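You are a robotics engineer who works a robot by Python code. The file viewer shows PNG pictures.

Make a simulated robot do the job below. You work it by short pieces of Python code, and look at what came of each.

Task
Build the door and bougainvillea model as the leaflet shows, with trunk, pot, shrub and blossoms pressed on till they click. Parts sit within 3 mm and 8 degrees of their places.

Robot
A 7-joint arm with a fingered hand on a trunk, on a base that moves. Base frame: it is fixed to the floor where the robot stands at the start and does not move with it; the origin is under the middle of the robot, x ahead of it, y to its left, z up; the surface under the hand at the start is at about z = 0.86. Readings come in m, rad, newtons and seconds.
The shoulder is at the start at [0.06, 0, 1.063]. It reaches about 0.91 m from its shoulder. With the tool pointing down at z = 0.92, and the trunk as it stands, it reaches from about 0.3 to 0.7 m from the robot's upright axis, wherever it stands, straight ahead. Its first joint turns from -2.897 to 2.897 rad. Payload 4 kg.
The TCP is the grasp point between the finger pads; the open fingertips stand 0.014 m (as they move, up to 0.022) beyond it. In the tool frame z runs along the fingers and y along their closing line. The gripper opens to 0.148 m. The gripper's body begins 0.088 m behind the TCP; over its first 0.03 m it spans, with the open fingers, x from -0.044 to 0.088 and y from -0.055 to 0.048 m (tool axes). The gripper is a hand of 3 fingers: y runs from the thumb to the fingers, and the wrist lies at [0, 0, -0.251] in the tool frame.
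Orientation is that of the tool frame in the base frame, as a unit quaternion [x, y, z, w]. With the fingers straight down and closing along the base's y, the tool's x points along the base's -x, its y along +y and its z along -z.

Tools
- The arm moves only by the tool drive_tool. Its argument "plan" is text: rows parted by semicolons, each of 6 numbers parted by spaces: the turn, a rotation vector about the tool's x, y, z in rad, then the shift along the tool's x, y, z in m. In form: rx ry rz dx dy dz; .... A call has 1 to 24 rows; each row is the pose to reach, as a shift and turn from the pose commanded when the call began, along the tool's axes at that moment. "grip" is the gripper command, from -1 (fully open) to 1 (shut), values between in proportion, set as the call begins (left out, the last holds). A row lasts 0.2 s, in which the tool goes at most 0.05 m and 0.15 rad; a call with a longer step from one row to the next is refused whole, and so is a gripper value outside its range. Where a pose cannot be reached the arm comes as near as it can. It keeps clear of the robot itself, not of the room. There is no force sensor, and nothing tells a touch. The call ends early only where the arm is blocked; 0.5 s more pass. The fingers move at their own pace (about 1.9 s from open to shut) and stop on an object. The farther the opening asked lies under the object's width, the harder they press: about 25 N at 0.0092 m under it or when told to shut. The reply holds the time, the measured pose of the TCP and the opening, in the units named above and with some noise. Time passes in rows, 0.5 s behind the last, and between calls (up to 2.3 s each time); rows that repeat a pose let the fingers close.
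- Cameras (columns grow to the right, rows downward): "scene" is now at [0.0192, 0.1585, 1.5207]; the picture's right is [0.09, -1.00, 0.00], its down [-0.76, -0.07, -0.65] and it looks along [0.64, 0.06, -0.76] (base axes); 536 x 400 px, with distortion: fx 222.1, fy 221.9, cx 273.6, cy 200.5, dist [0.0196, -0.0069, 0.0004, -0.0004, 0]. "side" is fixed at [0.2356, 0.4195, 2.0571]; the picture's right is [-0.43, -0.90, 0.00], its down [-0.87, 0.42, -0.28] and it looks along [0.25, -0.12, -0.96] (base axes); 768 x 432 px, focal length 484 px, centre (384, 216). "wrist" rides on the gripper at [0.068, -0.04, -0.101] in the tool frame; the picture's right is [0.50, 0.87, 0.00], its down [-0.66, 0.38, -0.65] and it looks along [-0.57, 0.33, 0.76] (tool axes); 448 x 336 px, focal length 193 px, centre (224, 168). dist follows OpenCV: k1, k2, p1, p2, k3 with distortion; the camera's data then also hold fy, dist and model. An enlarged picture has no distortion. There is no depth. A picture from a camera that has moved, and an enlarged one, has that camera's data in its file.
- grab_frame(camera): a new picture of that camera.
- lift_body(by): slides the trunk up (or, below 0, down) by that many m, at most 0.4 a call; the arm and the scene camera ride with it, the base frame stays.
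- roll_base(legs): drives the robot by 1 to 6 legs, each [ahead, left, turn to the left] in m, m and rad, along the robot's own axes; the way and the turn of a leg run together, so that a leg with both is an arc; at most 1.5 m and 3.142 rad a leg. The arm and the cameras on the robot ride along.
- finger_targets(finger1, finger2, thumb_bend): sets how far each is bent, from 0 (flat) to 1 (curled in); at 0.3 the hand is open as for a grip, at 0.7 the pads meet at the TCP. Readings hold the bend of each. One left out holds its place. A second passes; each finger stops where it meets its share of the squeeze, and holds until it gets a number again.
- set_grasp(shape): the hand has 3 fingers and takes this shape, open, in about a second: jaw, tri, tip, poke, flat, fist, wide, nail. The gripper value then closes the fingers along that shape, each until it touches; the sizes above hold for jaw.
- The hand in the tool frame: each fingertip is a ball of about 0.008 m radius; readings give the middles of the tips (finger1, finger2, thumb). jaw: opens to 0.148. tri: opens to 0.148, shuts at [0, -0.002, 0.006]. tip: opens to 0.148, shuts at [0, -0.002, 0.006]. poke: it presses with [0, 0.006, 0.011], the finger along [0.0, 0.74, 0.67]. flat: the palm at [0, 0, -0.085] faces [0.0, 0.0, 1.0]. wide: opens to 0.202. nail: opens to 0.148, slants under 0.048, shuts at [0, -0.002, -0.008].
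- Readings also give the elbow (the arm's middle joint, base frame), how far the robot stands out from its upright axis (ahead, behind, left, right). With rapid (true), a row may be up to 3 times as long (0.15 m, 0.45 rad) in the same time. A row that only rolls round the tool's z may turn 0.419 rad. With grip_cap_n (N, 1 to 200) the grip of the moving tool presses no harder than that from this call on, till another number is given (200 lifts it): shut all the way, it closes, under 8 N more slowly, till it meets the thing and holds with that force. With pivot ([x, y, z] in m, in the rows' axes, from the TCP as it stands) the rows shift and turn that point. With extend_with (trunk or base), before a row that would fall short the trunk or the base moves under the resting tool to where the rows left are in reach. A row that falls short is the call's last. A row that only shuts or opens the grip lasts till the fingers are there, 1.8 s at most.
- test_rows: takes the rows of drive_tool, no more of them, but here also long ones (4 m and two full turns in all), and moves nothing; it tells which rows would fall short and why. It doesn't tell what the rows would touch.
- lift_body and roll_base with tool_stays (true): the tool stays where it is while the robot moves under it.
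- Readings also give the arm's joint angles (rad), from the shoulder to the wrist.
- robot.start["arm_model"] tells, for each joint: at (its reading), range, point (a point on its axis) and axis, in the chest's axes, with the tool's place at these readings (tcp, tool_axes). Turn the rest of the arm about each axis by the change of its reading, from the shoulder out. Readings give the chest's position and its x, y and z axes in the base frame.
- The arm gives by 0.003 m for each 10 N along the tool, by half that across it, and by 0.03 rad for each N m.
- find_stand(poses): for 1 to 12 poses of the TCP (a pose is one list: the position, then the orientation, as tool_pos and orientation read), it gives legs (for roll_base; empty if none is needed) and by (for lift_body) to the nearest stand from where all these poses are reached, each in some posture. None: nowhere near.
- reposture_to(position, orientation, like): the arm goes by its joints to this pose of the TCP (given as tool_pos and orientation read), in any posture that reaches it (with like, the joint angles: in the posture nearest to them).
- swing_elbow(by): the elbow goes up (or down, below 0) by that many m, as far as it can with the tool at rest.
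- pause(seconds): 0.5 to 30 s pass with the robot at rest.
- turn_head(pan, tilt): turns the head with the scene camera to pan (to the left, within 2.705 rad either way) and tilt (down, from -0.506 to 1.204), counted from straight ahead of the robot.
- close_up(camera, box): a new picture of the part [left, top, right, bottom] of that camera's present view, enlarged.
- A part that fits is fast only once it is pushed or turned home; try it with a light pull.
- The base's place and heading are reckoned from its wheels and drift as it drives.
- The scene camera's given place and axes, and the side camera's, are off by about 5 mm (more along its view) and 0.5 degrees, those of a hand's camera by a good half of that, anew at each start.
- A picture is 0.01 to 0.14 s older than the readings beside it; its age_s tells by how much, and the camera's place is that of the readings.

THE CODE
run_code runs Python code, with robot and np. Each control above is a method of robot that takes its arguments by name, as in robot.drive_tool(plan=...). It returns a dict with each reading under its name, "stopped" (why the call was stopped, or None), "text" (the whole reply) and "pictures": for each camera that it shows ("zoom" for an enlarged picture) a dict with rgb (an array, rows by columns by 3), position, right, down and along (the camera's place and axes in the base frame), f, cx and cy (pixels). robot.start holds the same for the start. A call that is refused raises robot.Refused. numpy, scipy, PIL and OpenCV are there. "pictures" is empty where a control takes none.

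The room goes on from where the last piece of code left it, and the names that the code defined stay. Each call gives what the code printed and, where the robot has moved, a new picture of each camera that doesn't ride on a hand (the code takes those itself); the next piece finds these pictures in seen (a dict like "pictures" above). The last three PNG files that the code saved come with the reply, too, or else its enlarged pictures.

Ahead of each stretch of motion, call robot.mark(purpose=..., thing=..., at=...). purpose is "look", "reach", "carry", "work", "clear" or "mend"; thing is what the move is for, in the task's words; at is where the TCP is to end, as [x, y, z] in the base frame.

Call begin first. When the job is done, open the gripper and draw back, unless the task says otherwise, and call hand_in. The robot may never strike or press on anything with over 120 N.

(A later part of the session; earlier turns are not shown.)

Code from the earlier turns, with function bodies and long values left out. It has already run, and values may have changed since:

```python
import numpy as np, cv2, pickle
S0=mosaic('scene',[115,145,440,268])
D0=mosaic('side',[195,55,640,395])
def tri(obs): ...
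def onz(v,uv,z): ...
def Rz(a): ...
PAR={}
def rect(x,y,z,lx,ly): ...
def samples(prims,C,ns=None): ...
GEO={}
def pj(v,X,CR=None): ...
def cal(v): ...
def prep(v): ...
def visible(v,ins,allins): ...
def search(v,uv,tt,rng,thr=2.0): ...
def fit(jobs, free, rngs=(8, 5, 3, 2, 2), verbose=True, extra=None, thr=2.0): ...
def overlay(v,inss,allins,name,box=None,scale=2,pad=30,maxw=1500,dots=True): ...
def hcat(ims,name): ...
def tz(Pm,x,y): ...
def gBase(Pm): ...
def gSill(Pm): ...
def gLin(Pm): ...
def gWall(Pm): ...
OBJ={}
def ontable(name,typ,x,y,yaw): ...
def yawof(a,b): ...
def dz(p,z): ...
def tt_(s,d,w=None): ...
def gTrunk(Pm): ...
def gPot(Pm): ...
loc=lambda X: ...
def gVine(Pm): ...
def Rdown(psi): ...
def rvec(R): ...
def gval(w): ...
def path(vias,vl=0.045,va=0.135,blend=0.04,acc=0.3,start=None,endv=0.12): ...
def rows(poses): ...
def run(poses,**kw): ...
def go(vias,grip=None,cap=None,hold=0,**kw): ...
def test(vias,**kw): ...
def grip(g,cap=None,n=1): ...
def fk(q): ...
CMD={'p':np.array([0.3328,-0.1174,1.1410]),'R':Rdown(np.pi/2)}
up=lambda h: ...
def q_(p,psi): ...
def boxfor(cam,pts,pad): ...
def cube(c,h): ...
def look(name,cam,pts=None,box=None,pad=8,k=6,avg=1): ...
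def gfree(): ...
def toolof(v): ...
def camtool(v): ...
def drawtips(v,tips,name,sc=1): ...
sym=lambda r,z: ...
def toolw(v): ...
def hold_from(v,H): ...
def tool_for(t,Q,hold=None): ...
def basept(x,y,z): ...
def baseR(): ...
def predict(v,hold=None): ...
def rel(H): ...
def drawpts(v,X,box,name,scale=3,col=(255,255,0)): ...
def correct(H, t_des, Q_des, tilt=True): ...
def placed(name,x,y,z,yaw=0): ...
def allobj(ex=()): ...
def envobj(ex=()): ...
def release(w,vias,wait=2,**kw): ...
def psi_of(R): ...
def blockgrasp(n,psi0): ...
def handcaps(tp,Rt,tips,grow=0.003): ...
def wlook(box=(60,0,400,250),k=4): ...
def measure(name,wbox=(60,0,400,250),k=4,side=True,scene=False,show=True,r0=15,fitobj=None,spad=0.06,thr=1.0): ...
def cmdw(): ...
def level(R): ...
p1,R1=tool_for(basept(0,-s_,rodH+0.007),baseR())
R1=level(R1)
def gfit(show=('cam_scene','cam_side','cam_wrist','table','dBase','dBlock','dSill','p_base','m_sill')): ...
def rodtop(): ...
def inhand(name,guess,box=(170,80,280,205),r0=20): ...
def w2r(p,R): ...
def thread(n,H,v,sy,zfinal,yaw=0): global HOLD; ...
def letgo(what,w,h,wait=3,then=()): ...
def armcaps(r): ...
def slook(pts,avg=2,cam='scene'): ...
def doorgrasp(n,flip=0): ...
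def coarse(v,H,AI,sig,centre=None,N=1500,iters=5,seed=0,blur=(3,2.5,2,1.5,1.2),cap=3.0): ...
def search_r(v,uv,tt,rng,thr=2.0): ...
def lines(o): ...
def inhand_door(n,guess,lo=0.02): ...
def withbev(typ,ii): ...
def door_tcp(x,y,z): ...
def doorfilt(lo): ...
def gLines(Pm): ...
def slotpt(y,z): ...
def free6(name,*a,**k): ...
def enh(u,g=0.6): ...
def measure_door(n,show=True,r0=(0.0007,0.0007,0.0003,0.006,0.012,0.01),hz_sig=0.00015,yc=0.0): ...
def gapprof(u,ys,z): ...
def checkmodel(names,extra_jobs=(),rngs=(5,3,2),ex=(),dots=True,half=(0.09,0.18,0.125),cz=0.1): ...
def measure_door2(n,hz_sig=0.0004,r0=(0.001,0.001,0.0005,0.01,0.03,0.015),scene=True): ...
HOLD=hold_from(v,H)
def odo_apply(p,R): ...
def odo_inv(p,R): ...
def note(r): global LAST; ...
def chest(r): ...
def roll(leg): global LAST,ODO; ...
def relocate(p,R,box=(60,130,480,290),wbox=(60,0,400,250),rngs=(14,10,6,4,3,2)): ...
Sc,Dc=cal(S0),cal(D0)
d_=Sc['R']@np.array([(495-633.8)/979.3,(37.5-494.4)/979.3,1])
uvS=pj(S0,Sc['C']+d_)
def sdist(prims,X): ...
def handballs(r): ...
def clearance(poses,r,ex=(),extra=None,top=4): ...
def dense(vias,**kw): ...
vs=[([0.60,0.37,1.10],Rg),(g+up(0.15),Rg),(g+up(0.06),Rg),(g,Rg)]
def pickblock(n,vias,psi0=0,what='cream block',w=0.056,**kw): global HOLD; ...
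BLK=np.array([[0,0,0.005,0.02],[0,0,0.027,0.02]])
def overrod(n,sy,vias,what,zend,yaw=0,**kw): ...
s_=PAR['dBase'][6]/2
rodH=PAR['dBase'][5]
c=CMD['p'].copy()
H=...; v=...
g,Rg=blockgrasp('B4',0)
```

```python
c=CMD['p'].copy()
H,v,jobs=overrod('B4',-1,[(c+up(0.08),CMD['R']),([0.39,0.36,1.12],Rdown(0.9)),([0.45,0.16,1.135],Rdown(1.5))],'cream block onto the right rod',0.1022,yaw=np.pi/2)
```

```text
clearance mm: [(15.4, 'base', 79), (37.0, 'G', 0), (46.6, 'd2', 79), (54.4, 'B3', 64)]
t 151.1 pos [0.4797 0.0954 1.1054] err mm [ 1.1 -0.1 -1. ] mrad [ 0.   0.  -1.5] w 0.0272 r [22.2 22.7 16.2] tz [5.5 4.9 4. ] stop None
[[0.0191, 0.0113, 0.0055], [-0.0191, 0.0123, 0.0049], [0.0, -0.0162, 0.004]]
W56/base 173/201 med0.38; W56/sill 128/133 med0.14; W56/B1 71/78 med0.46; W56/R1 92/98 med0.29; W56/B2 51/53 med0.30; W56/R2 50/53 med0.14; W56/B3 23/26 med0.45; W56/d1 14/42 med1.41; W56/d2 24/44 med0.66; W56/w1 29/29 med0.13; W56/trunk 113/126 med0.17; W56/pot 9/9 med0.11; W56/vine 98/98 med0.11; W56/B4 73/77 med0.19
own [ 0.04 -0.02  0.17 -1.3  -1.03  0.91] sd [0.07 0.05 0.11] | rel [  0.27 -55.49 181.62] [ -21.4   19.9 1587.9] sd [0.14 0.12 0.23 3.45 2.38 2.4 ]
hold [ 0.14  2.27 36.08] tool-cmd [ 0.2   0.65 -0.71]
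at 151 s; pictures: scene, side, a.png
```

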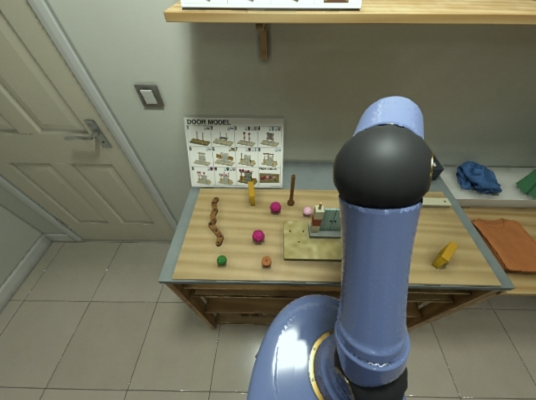

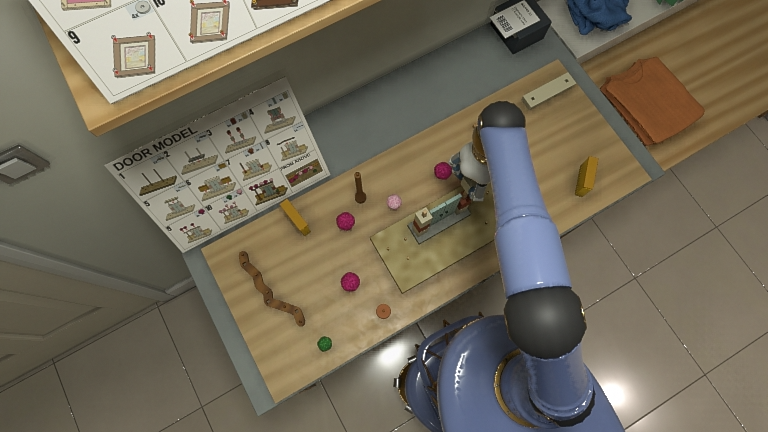

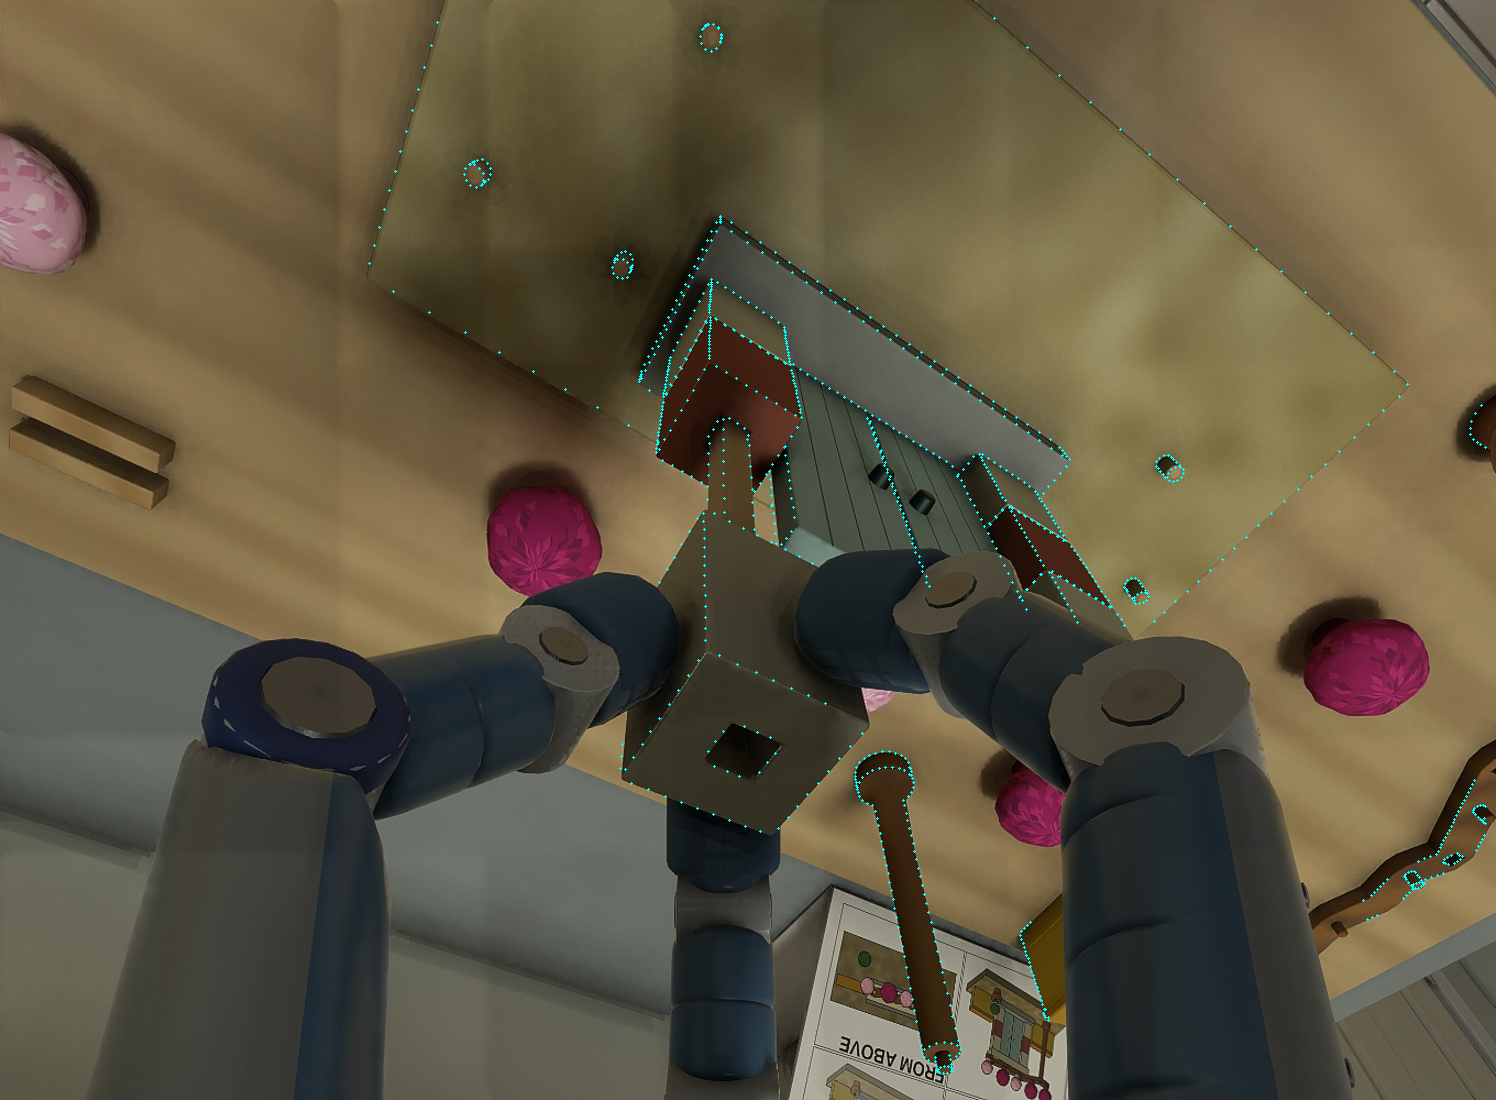

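```python
thread('B4',H,v,-1,0.1022,yaw=np.pi/2)
letgo('cream block',0.056,0.075)
pl=PAR['p_lintel'];Rg=Rdown(pl[2]);g=np.array([pl[0],pl[1],PAR['table'][0]+0.0185+0.001])+0.010*Rg[:,1]
robot.mark(purpose='reach',thing='lintel',at=[float(x) for x in g])
pr_,Rr_=roll([0.016,-0.255,0.0])
u,w=relocate(pr_,Rr_,box=(90,130,400,290))
```

```text
t 152.3 pos [0.48   0.0945 1.0924] err mm [ 1.7  0.4 -0.4] mrad [-6.2 -0.   3.7] w 0.0275 r [22.2 22.7 17. ] tz [5.5 4.9 4.8] stop None
W57/base 152/172 med0.36; W57/sill 132/134 med0.15; W57/B1 70/78 med0.53; W57/R1 95/99 med0.31; W57/B2 51/53 med0.37; W57/R2 51/53 med0.15; W57/B3 19/24 med0.36; W57/d1 18/39 med0.89; W57/d2 20/38 med0.12; W57/w1 8/8 med0.15; W57/trunk 69/77 med0.18; W57/B4 74/78 med0.17
own [-1.05 -0.13 -0.37 -1.12  0.88  0.81] sd [0.08 0.08 0.12] | rel [  0.11 -56.42 168.9 ] [   1.8   -3.6 1574.7] sd [0.15 0.13 0.23 3.3  2.44 2.56]
hold [ 0.13  2.37 36.15] tool-cmd [0.42 0.21 0.23]
t 153.8 pos [0.4782 0.0936 1.0273] err mm [-0.1 -0.5  0.7] mrad [-6.1 -2.   3.7] w 0.0265 r [22.2 22.7 16.1] tz [5.5 4.9 5.5] stop None
[[0.0191, 0.0113, 0.0055], [-0.0191, 0.0123, 0.0049], [0.0003, -0.0161, 0.0055]] gap left 0.0004999999999999588
t 156.7 pos [0.4776 0.0943 1.1018] err mm [-0.7  0.2  0.2] mrad [-8.1 -2.1  3.7] w 0.0571 r [36.1 35.8 36.7] tz [6.2 5.2 5.9] stop None
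t: 158.6
tool_pos: [0.4977, -0.1641, 1.1011]
orientation: [-0.033, 0.999, 0.01, -0.001]
width: 0.0571
shape: jaw
bend: [0.55, 0.55, 0.55]
fingertips: [[0.0314, 0.0178, 0.0062], [-0.0307, 0.0185, 0.0052], [0.0004, -0.0367, 0.0059]]
joint angles: [-0.548, 0.414, -0.922, 1.751, 0.377, 1.168, -2.126]
elbow: [0.2176, -0.0362, 1.4511]
trunk travel left (down, up): [-0.586, 0.004]
robot x, y, heading: [0.0091, -0.0909, -0.005]
stands out: [0.554, 0.291, 0.333, 0.299]
chest position: [0.009, -0.0925, 1.1521]
chest axes: [[1.0, -0.0022, -0.0001], [0.0022, 1.0, 0.0008], [0.0001, -0.0008, 1.0]]
head pan, tilt: [0.094, 0.866]
SC58/base 296/326 med0.50; SC58/sill 122/126 med0.17; SC58/B1 57/58 med0.36; SC58/R1 54/56 med0.32; SC58/B2 53/60 med0.18; SC58/R2 58/62 med0.18; SC58/B3 88/92 med0.18; SC58/B4 72/88 med0.39; SC58/d1 77/78 med0.61; SC58/d2 57/78 med0.60; SC58/w1 193/202 med0.16; SC58/trunk 114/126 med0.17; SC58/pot 64/82 med0.41; SC58/vine 261/274 med0.14; W59/base 75/117 med0.48; W59/sill 56/58 med0.12; W59/lintel 76/76 med0.06; W59/B2 46/48 med0.30; W59/R2 17/17 med0.32; W59/B4 18/22 med0.46; W59/d1 11/11 med0.71
odo2 [-3.1991  3.3257  2.6386] [0.4986 0.5086 0.7763] [ 0.1468 -0.1135  0.0426 -0.4072 -0.2258 -0.3649] [-0.0528  0.4601 -0.3928  0.4738  1.4327  0.651 ]
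tool-cmd [-0.1347  0.475  -1.0675] [-5.4039 -2.6407  3.8099]
t 158.6 pos [ 0.4953 -0.1607  1.1011] err mm [ 0.6  0.4 -0.5] mrad [-6.2 -0.   4.4] w 0.0571 r [36.1 35.8 36.7] tz [6.2 5.2 5.9] stop None
at 159 s; pictures: scene, side, a.png
```

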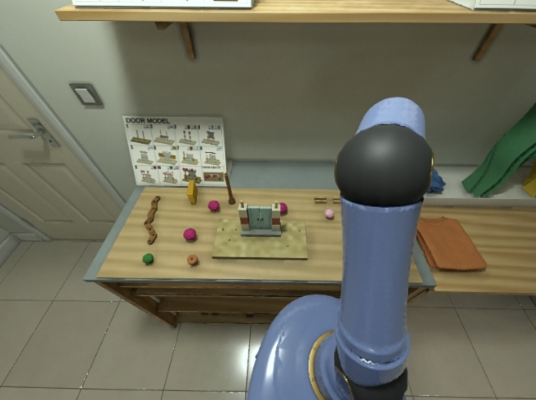

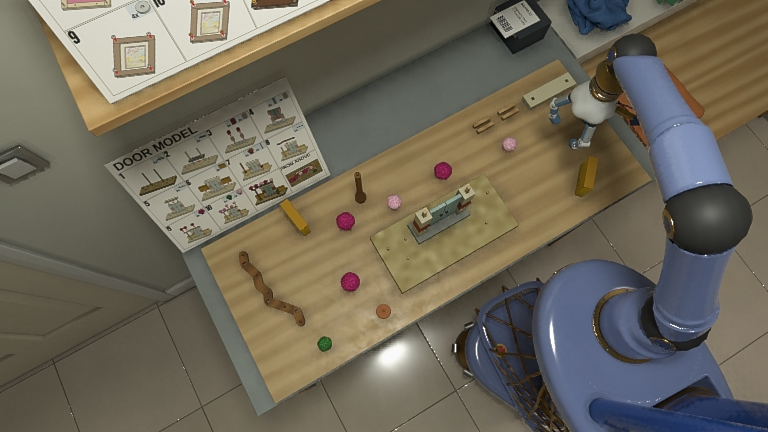

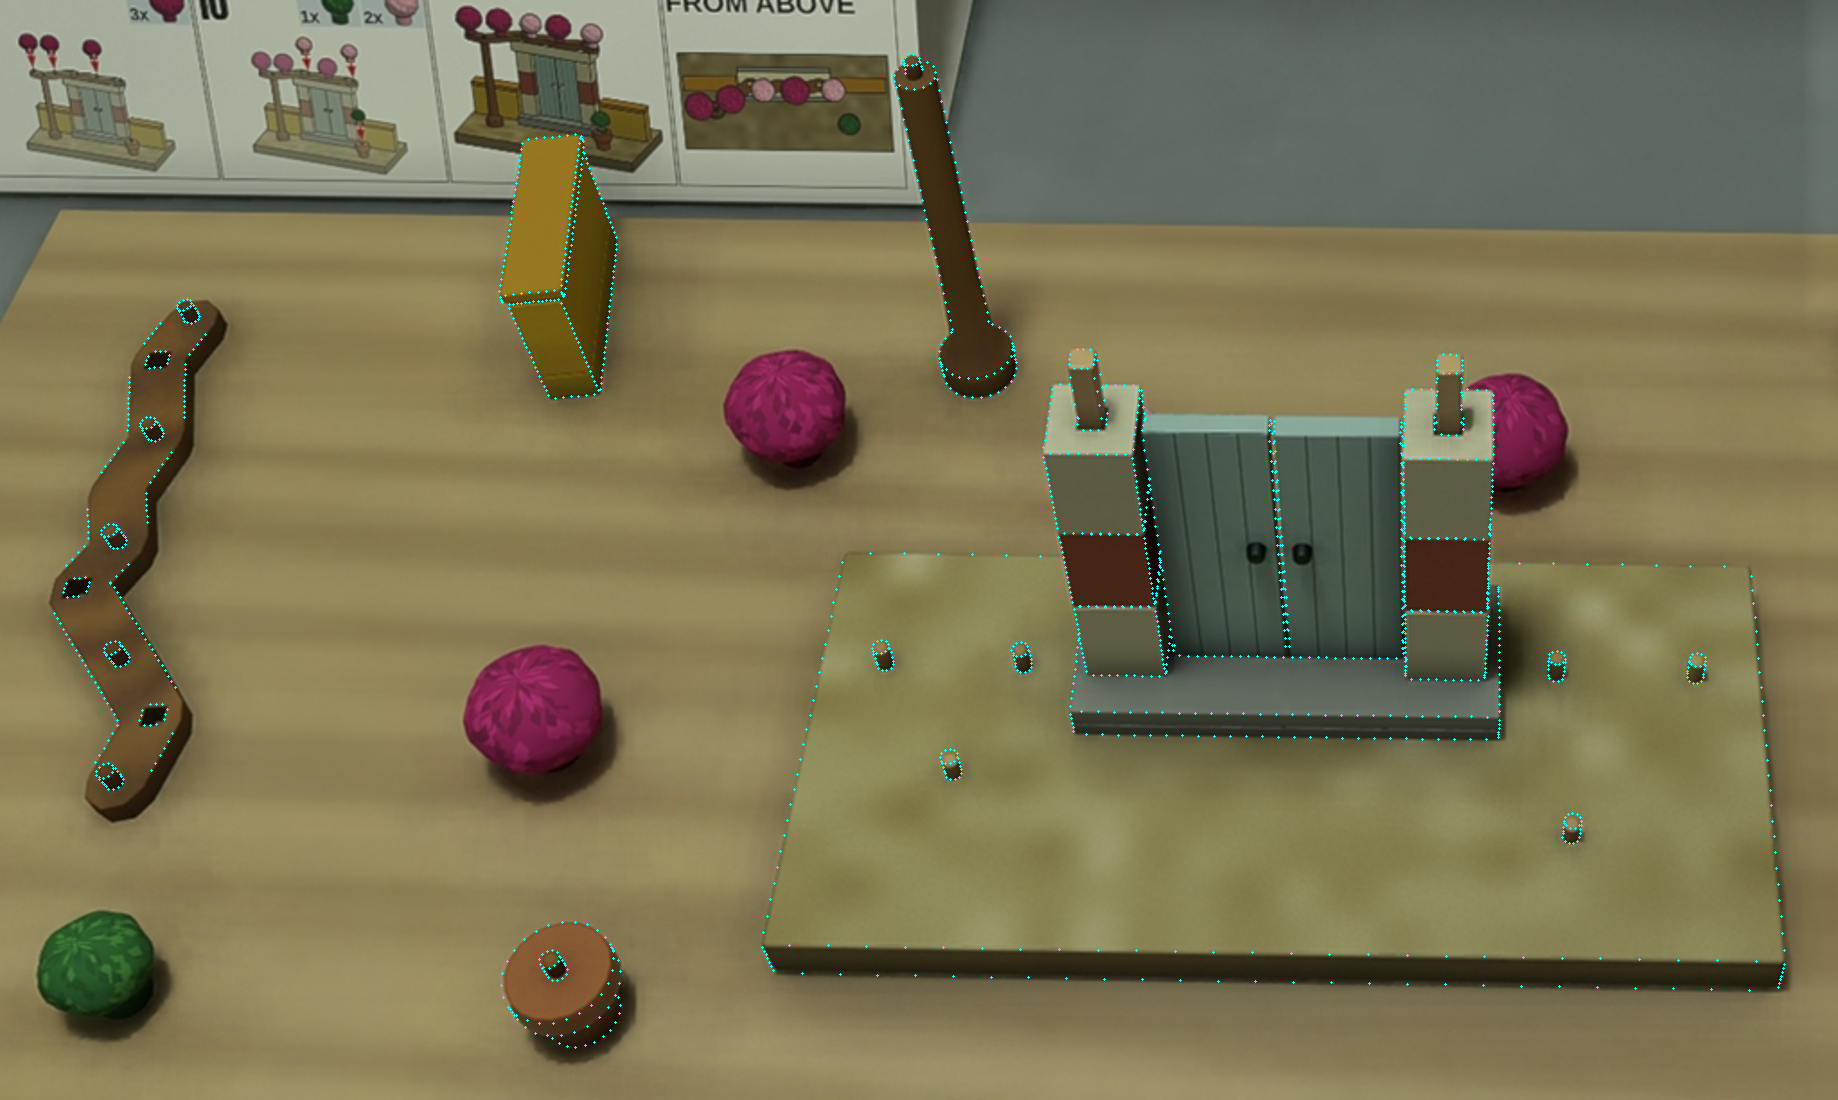

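```python
vs=[([0.60,-0.25,1.04],Rdown(0.6)),(g+up(0.07),Rg),(g,Rg)]
test(vs);clearance(dense(vs,blend=0.045),0.053,ex=['lintel'])
go(vs,grip=gval(0.09),blend=0.04,vl=0.04,va=0.145)
r=grip(1,cap=12);print(r['fingertips'])
v=wlook((130,0,340,240));t,Q=OBJ['lintel']['pose'](PAR);H=free6('lintel',t,Q,tag='_'+v['name']);AI=allobj(['lintel'])+[H]
coarse(v,H,AI,[0.002,0.001,0.0007,0.004,0.01,0.01])
SD=fit([(v,[H],AI)],[H['key']],rngs=(6,4,3,2),thr=1.0);HOLD=hold_from(v,H);print(HOLD[0]*1e3,PAR[H['key']]*1e3,pl*1e3)
overlay(v,[H],AI,'c.png',scale=1,pad=150);
```

```text
every row is in reach
fingertips at the last pose, as now bent (base frame): [[0.702, -0.263, 0.88], [0.706, -0.325, 0.881], [0.65, -0.297, 0.88]]
clearance mm: [(121.1, 'K2', 44), (135.8, 'w2', 20), (220.7, 'B4', 0), (220.8, 'base', 10)]
t 162.3 pos [ 0.6841 -0.29    0.8859] err mm [1.5 2.  0.2] mrad [-5.6 -3.   6.7] w 0.0887 r [52.2 52.9 52.8] tz [5.6 5.6 6.1] stop None
t 164.2 pos [ 0.6843 -0.2902  0.886 ] err mm [1.7 1.8 0.3] mrad [-5.6 -3.   6.7] w 0.0535 r [31.1 30.5 39.5] tz [6.7 7.  5.4] stop None
[[0.0268, 0.0157, 0.0067], [-0.0261, 0.0157, 0.007], [0.0004, -0.0395, 0.0054]]
W60/lintel 131/133 med0.16
[ -0.5178 -11.753   18.7691] [ 672.5876 -291.5908  866.8111   66.1447   -1.2153   -2.3535] [ 672.6064 -292.6515   65.2282]
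at 164 s; pictures: scene, side, c.png
```

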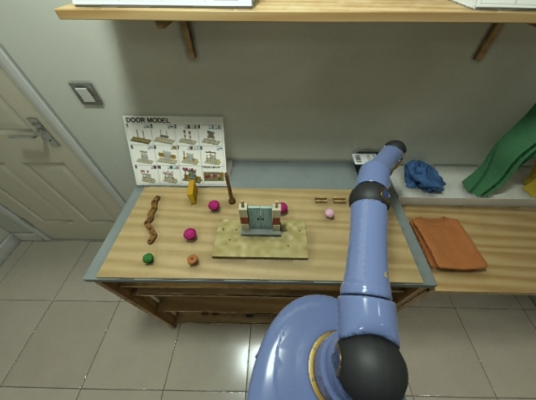

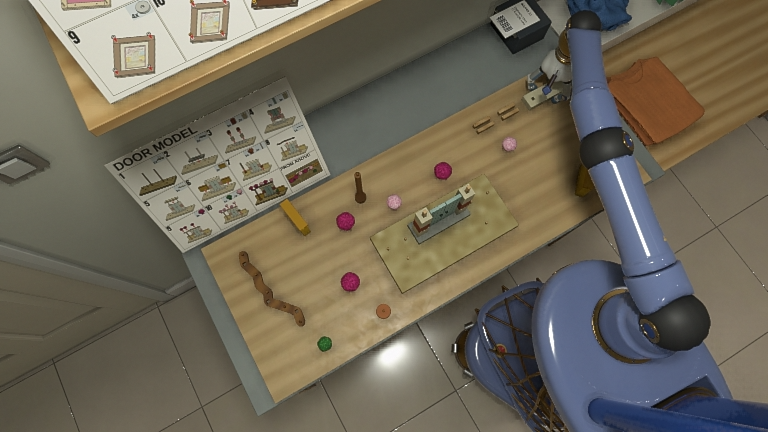

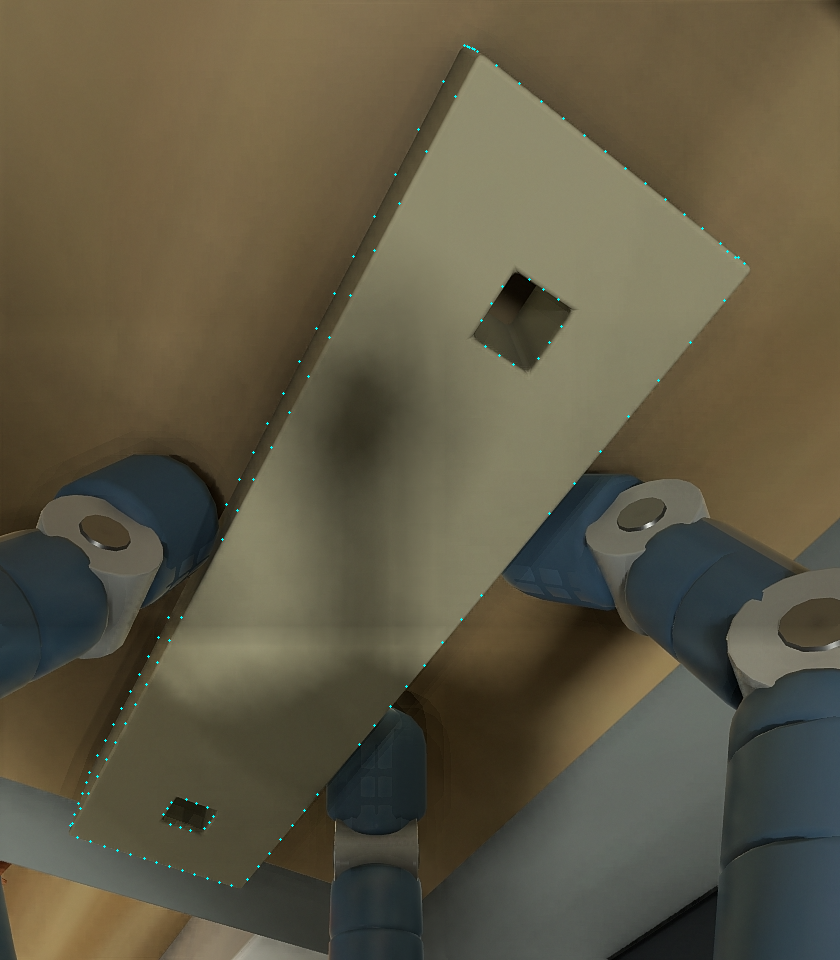

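```python
r=robot.pause(seconds=0.5);note(r);print(r['fingertips'])
tips=np.array(r['fingertips']);assert tips[:2,1].mean()-tips[2,1]<0.0535
p1,R1=tool_for(basept(0,0,rodH+0.007),baseR());R1=level(R1);p1=p1+baseR()@[0.0015,0,0.001]
robot.mark(purpose='carry',thing='lintel onto the rods',at=[float(x) for x in p1-up(0.036)])
c=CMD['p'].copy()
vs=[(c+up(0.07),CMD['R']),([0.55,-0.08,1.10],R1),(p1+[0.003,-0.03,0.02],R1),(p1,R1)];test(vs)
LIN=np.array([[x,-0.012,0.009,0.022] for x in np.linspace(-0.06,0.06,7)]);clearance(dense(vs,blend=0.06)[:-5],0.035,ex=['lintel'],extra=LIN)
r=go(vs,blend=0.06,acc=0.25);print(r['fingertips'])
H,v,jobs=measure('lintel',wbox=(70,0,420,260),k=5,side=True,r0=25,spad=0.09)
```

```text
t 164.7 pos [ 0.6842 -0.29    0.886 ] err mm [1.6 2.  0.3] mrad [-5.6 -3.   5.3] w 0.0509 r [26.  31.9 39.5] tz [6.4 6.4 5.4] stop None
[[0.0219, 0.0141, 0.0064], [-0.0275, 0.0161, 0.0064], [0.0004, -0.0395, 0.0054]]
Traceback (most recent call last):
  File "code74", line 3, in <module>
    tips=np.array(r['fingertips']);assert tips[:2,1].mean()-tips[2,1]<0.0535
                                          ^^^^^^^^^^^^^^^^^^^^^^^^^^^^^^^^^^
AssertionError
at 165 s; pictures: scene, side
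```

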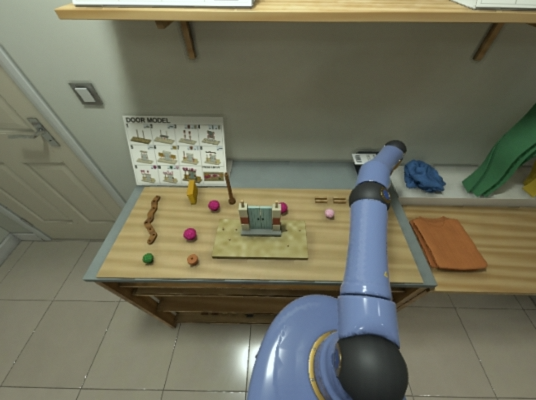

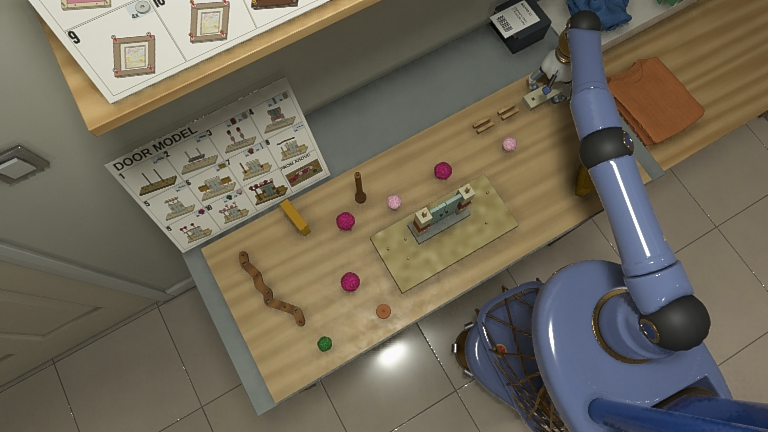

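```python
r=robot.pause(seconds=1.0);note(r);print(r['fingertips'])
v=wlook((130,0,340,240));H=free6('lintel',*predict(v),tag='_'+v['name']);AI=allobj(['lintel'])+[H]
coarse(v,H,AI,[0.002,0.002,0.0007,0.004,0.01,0.03])
SD=fit([(v,[H],AI)],[H['key']],rngs=(6,4,3,2),thr=1.0);HOLD=hold_from(v,H);print(HOLD[0]*1e3,PAR[H['key']]*1e3,pl*1e3)
overlay(v,[H],AI,'c.png',scale=1,pad=150);
```

```text
t 165.7 pos [ 0.6842 -0.2903  0.8858] err mm [1.6 1.7 0.1] mrad [-5.6 -3.   6.7] w 0.0465 r [17.3 19.7 37.7] tz [4.3 3.2 6.6] stop None
[[0.0126, 0.0118, 0.0043], [-0.0161, 0.0114, 0.0032], [0.0, -0.0377, 0.0066]]
W61/lintel 126/128 med0.17
[ -1.8173 -13.58    18.1481] [ 670.7415 -293.083   867.2394   50.5992    0.0171  -22.9952] [ 672.6064 -292.6515   65.2282]
at 166 s; pictures: scene, side, c.png
```

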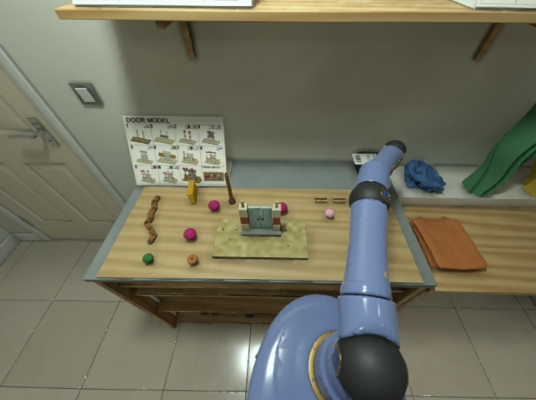

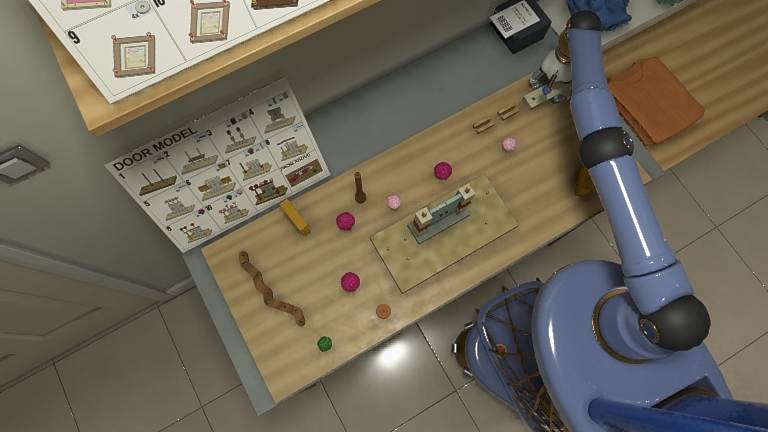

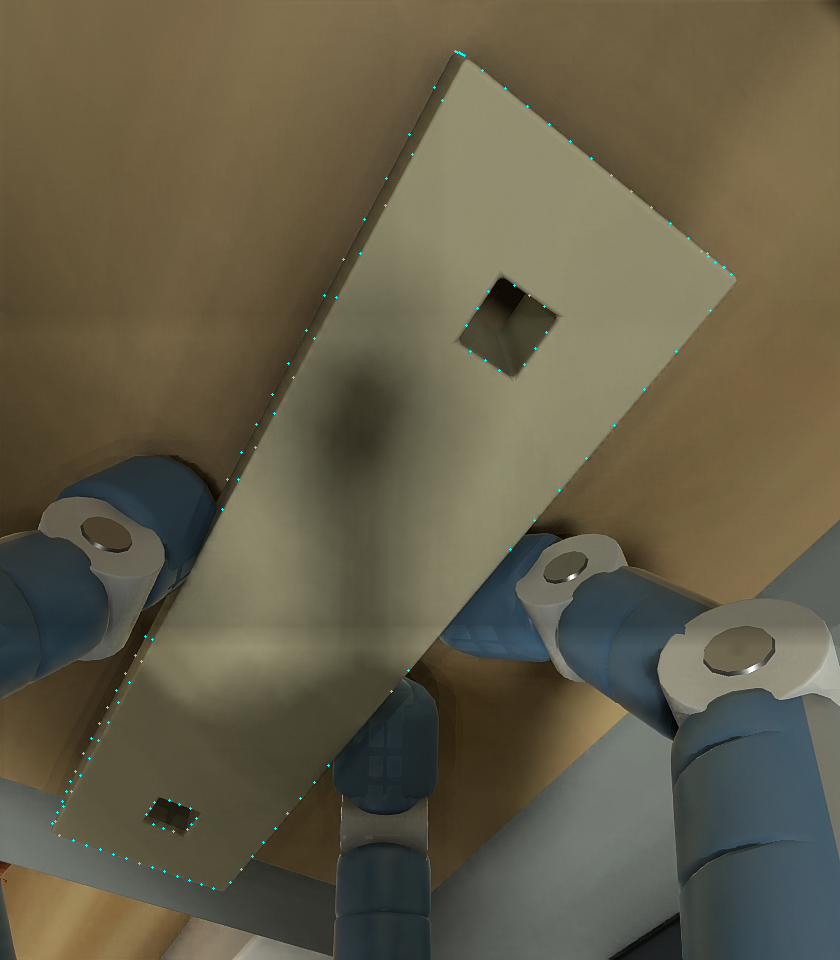

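```python
p1,R1=tool_for(basept(0,0,rodH+0.008),baseR());p1=p1+baseR()@[0.001,0,0.001]
robot.mark(purpose='carry',thing='lintel onto the rods',at=[float(x) for x in p1-up(0.036)])
c=CMD['p'].copy()
vs=[(c+up(0.07),CMD['R']),([0.55,-0.08,1.10],R1),(p1+[0.003,-0.03,0.02],R1),(p1,R1)];test(vs)
LIN=np.array([[x,-0.012,0.009,0.022] for x in np.linspace(-0.06,0.06,7)]);clearance(dense(vs,blend=0.06)[:-5],0.035,ex=['lintel'],extra=LIN)
r=go(vs,blend=0.06,acc=0.25);print(r['fingertips'])
H,v,jobs=measure('lintel',wbox=(70,0,420,260),k=5,side=True,r0=25,spad=0.09)
```

```text
every row is in reach
fingertips at the last pose, as now bent (base frame): [[0.502, 0.169, 1.082], [0.505, 0.139, 1.084], [0.453, 0.151, 1.081]]
clearance mm: [(12.5, 'base', 69), (41.5, 'B4', 57), (43.3, 'd1', 69), (43.3, 'd2', 69)]
t 170.1 pos [0.4887 0.1586 1.0863] err mm [-0.1  1.6 -2.6] mrad [-4.8 -1.4  3.7] w 0.0474 r [16.4 20.5 39.8] tz [3.7 3.4 5.7] stop None
[[0.0132, 0.0098, 0.0037], [-0.018, 0.0098, 0.0034], [0.0001, -0.0398, 0.0057]]
W62/base 37/49 med0.63; W62/sill 77/77 med0.43; W62/B1 20/26 med0.45; W62/B2 12/15 med0.68; W62/trunk 65/73 med0.22; W62/lintel 139/142 med0.12; SI62/lintel 61/64 med0.10
own [ 0.95 -1.    0.58 -0.6   0.42 -0.36] sd [0.07 0.07 0.12] | rel [ -1.23   0.81 179.58] [ 11.9 -10.5  10.6] sd [0.07 0.06 0.13 0.42 0.86 1.92]
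hold [ -1.58 -15.26  18.46] tool-cmd [-0.62  0.76 -3.2 ]
at 170 s; pictures: scene, side, a.png, b.png
```

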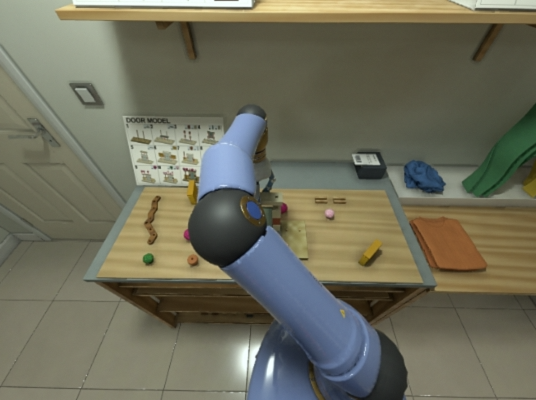

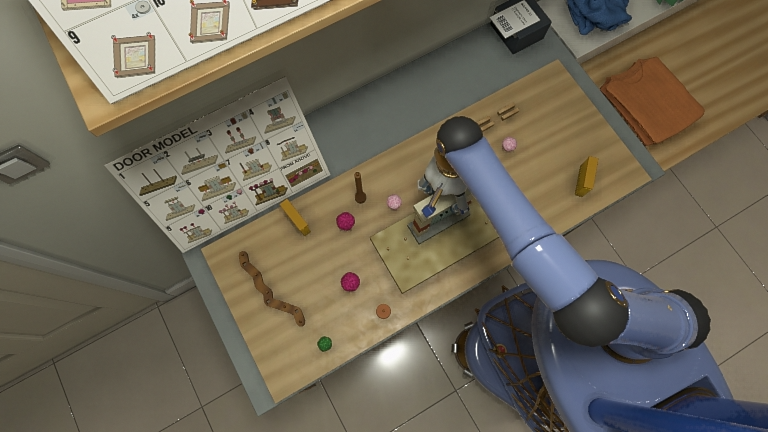

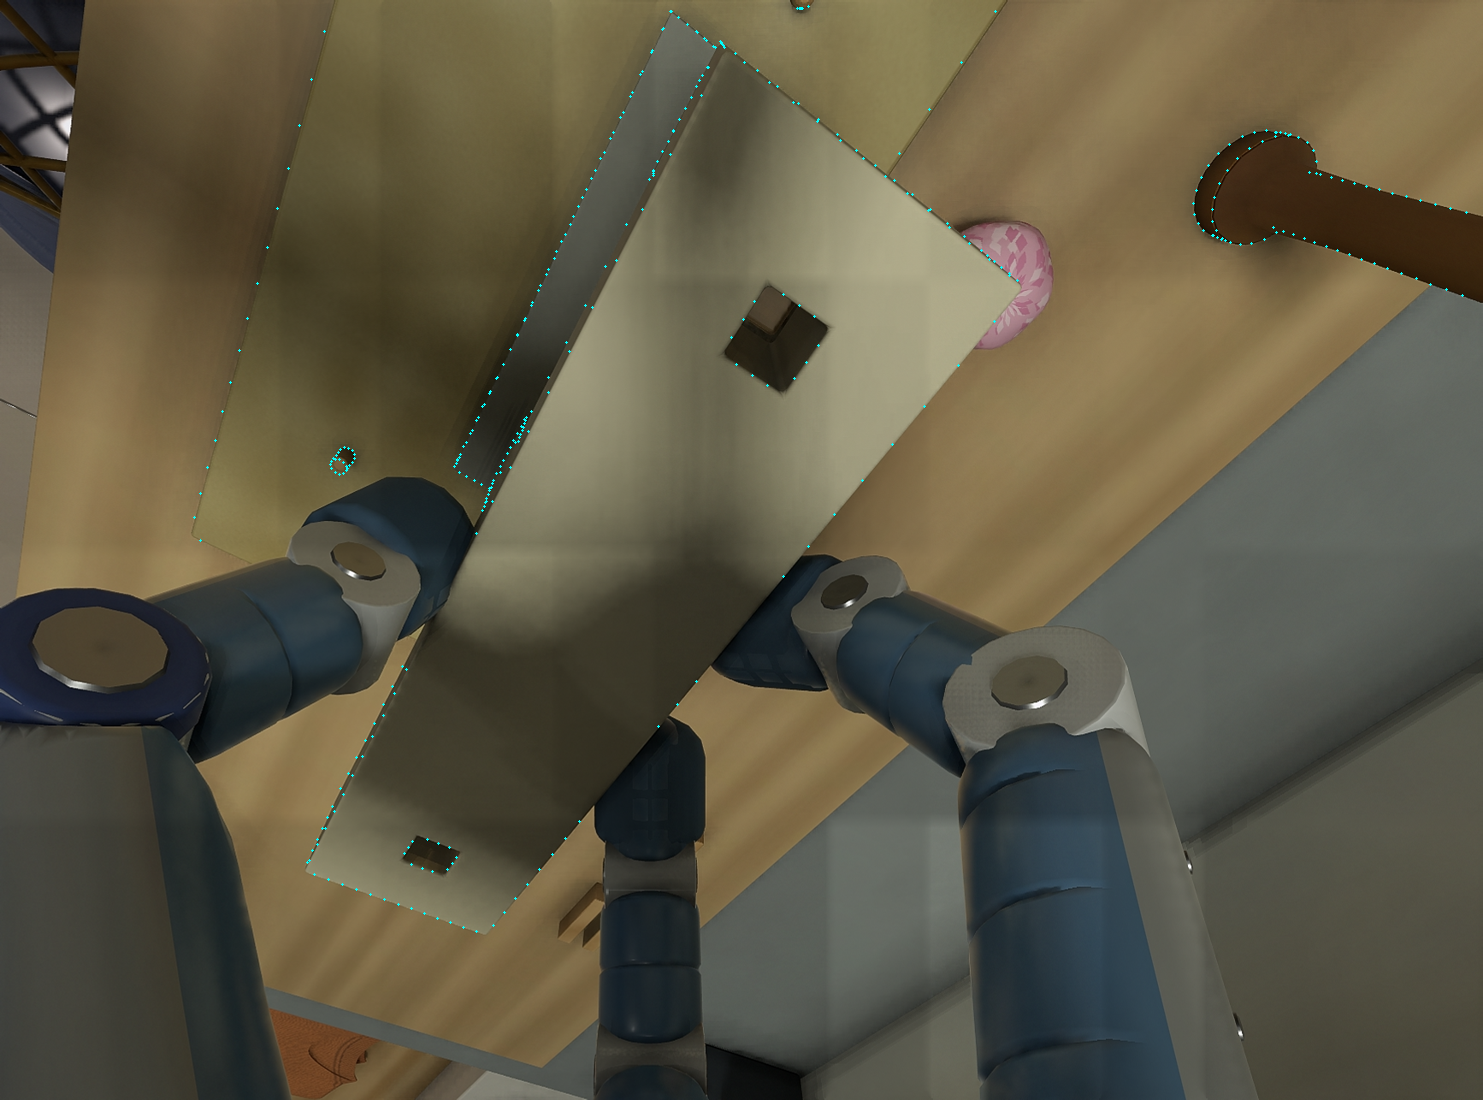

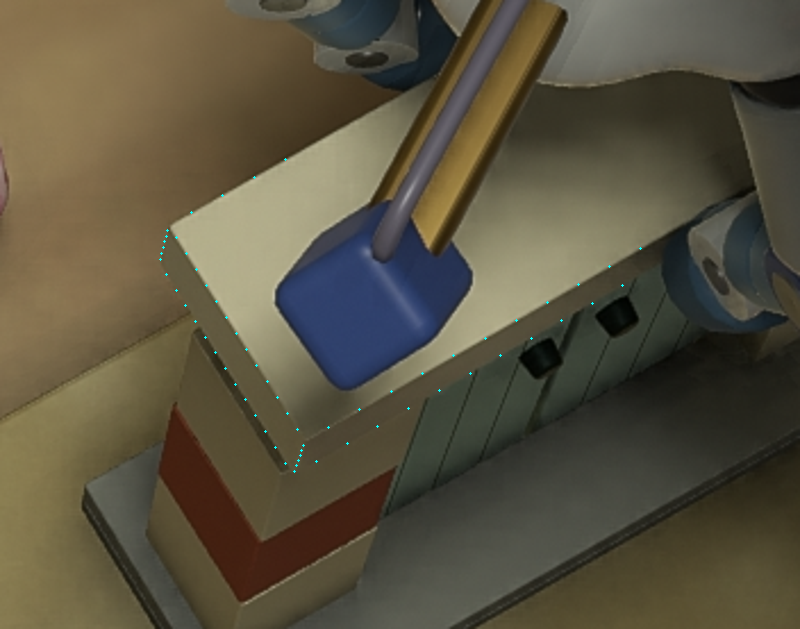

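```python
HOLD=hold_from(v,H)
p2,R2=correct(H,basept(0,0,rodH+0.0022),baseR())
r=go([(p2+up(0.0015),R2),(p2,R2)],vl=0.002,va=0.01,blend=0.0007,acc=0.5,endv=0.5);print(r['fingertips'])
H,v,jobs=measure('lintel',wbox=(70,0,420,260),k=5,side=True,r0=6,spad=0.09,show=False)
X=samples([rect(0,s_,rodH,0.0076,0.0076)],np.zeros(3),[12]*4)[0];X=np.array([basept(*x) for x in X])
c=pj(v,X).mean(0).astype(int);drawpts(dict(v,rgb=enh(v)),X,[c[0]-90,c[1]-70,c[0]+110,c[1]+130],'a.png',4,col=(255,0,0))
```

```text
t 171.2 pos [0.4892 0.1586 1.0823] err mm [-1.1  2.2 -3.1] mrad [-2.6 -1.5  5.9] w 0.0474 r [16.4 20.5 39.8] tz [3.7 3.4 5.7] stop None
[[0.0132, 0.0098, 0.0037], [-0.018, 0.0098, 0.0034], [0.0001, -0.0398, 0.0057]]
W63/base 31/41 med0.81; W63/sill 72/75 med0.28; W63/B1 16/23 med0.71; W63/B2 19/20 med0.95; W63/trunk 60/70 med0.21; W63/lintel 133/144 med0.10; SI63/lintel 62/64 med0.09
own [ 1.17 -0.63  1.2  -1.5  -1.25  1.79] sd [0.07 0.07 0.14] | rel [  0.1    0.23 177.05] [ 2.  -2.4  2.5] sd [0.07 0.07 0.15 0.4  0.87 1.76]
hold [ -1.58 -15.25  18.48] tool-cmd [-0.61  0.96 -2.35]
at 171 s; pictures: scene, side, a.png
```

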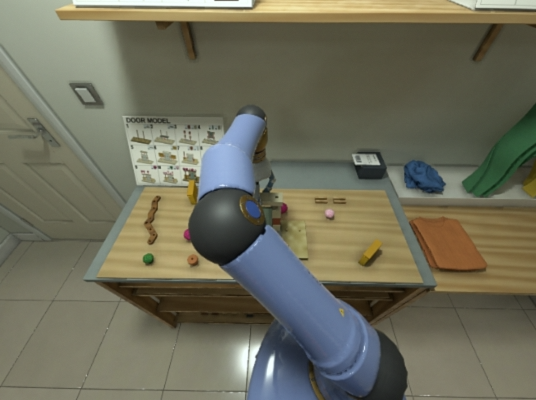

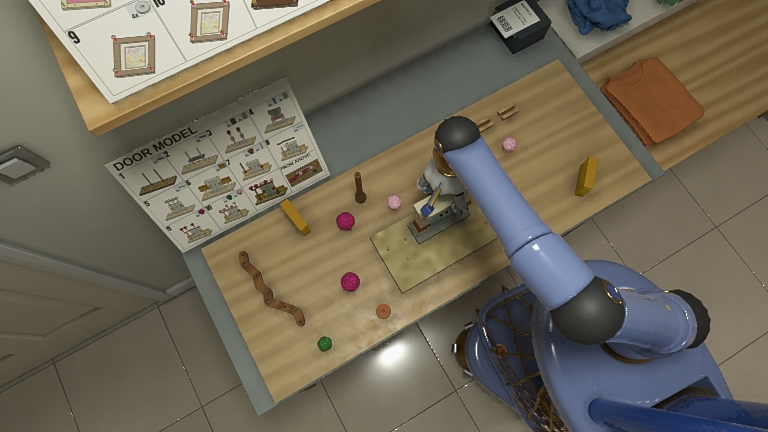

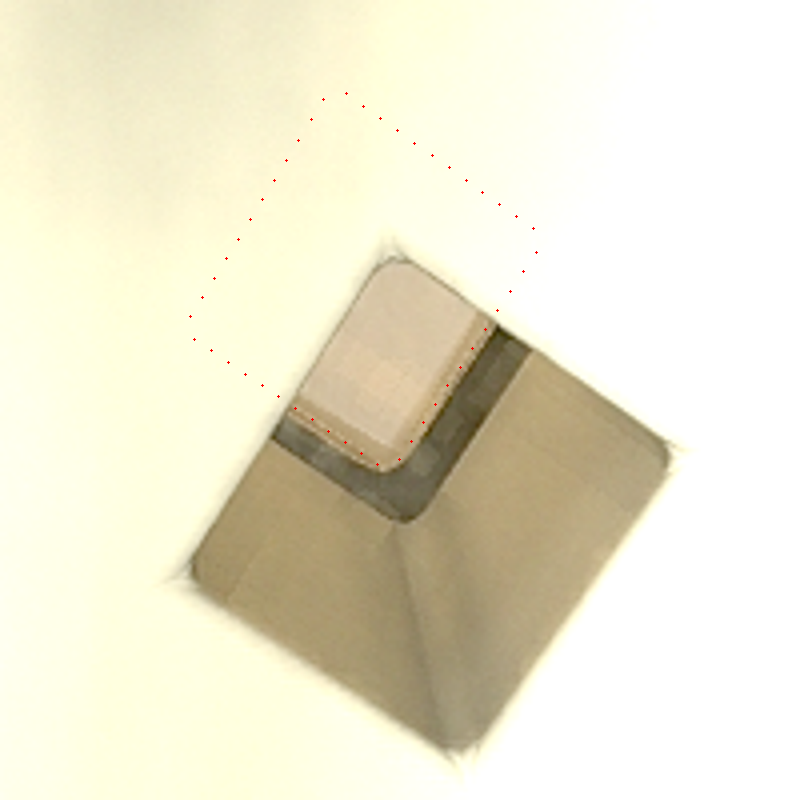

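```python
import inspect
print(rel(H))
t,Q=H['pose'](PAR)
HOLD=hold_from(v,H)
c0,R0=correct(H,basept(-0.0003,0,0.177),baseR())
print((c0-CMD['p'])*1e3,rvec(R0@CMD['R'].T)*1e3)
robot.mark(purpose='carry',thing='lintel',at=[float(x) for x in c0-up(0.032)])
r=run([(c0-up(0.001),R0),(c0-up(0.003),R0),(c0-up(0.005),R0),(c0-up(0.007),R0),(c0-up(0.009),R0)])
H,v,jobs=measure('lintel',r0=8)
```

```text
(array([  0.1 ,   0.23, 177.05]), array([ 2. , -2.4,  2.5]))
[-0.3285 -0.2582 -0.0873] [-2.1906  2.2364 -2.5435]
t 172.5 pos [0.4899 0.1568 1.0744] err mm [-0.1  0.6 -1.9] mrad [-0.4 -3.8  8.4] w 0.0474 r [16.4 20.5 39.8] tz [3.7 3.4 5.7] stop None
W64/base 34/42 med0.89; W64/sill 67/73 med0.22; W64/B1 0/4 med1.67; W64/trunk 47/55 med0.22; W64/lintel 138/143 med0.13; SI64/lintel 60/64 med0.17
own [-0.22 -1.61  0.16  0.41  0.07 -0.82] sd [0.08 0.09 0.15] | rel [ -0.44  -0.34 168.26] [ 3.1 -0.2  1.2] sd [0.08 0.08 0.17 0.53 1.04 2.14]
hold [ -1.5  -15.28  18.47] tool-cmd [-0.73  0.49 -2.07]
at 173 s; pictures: scene, side, a.png, b.png
```

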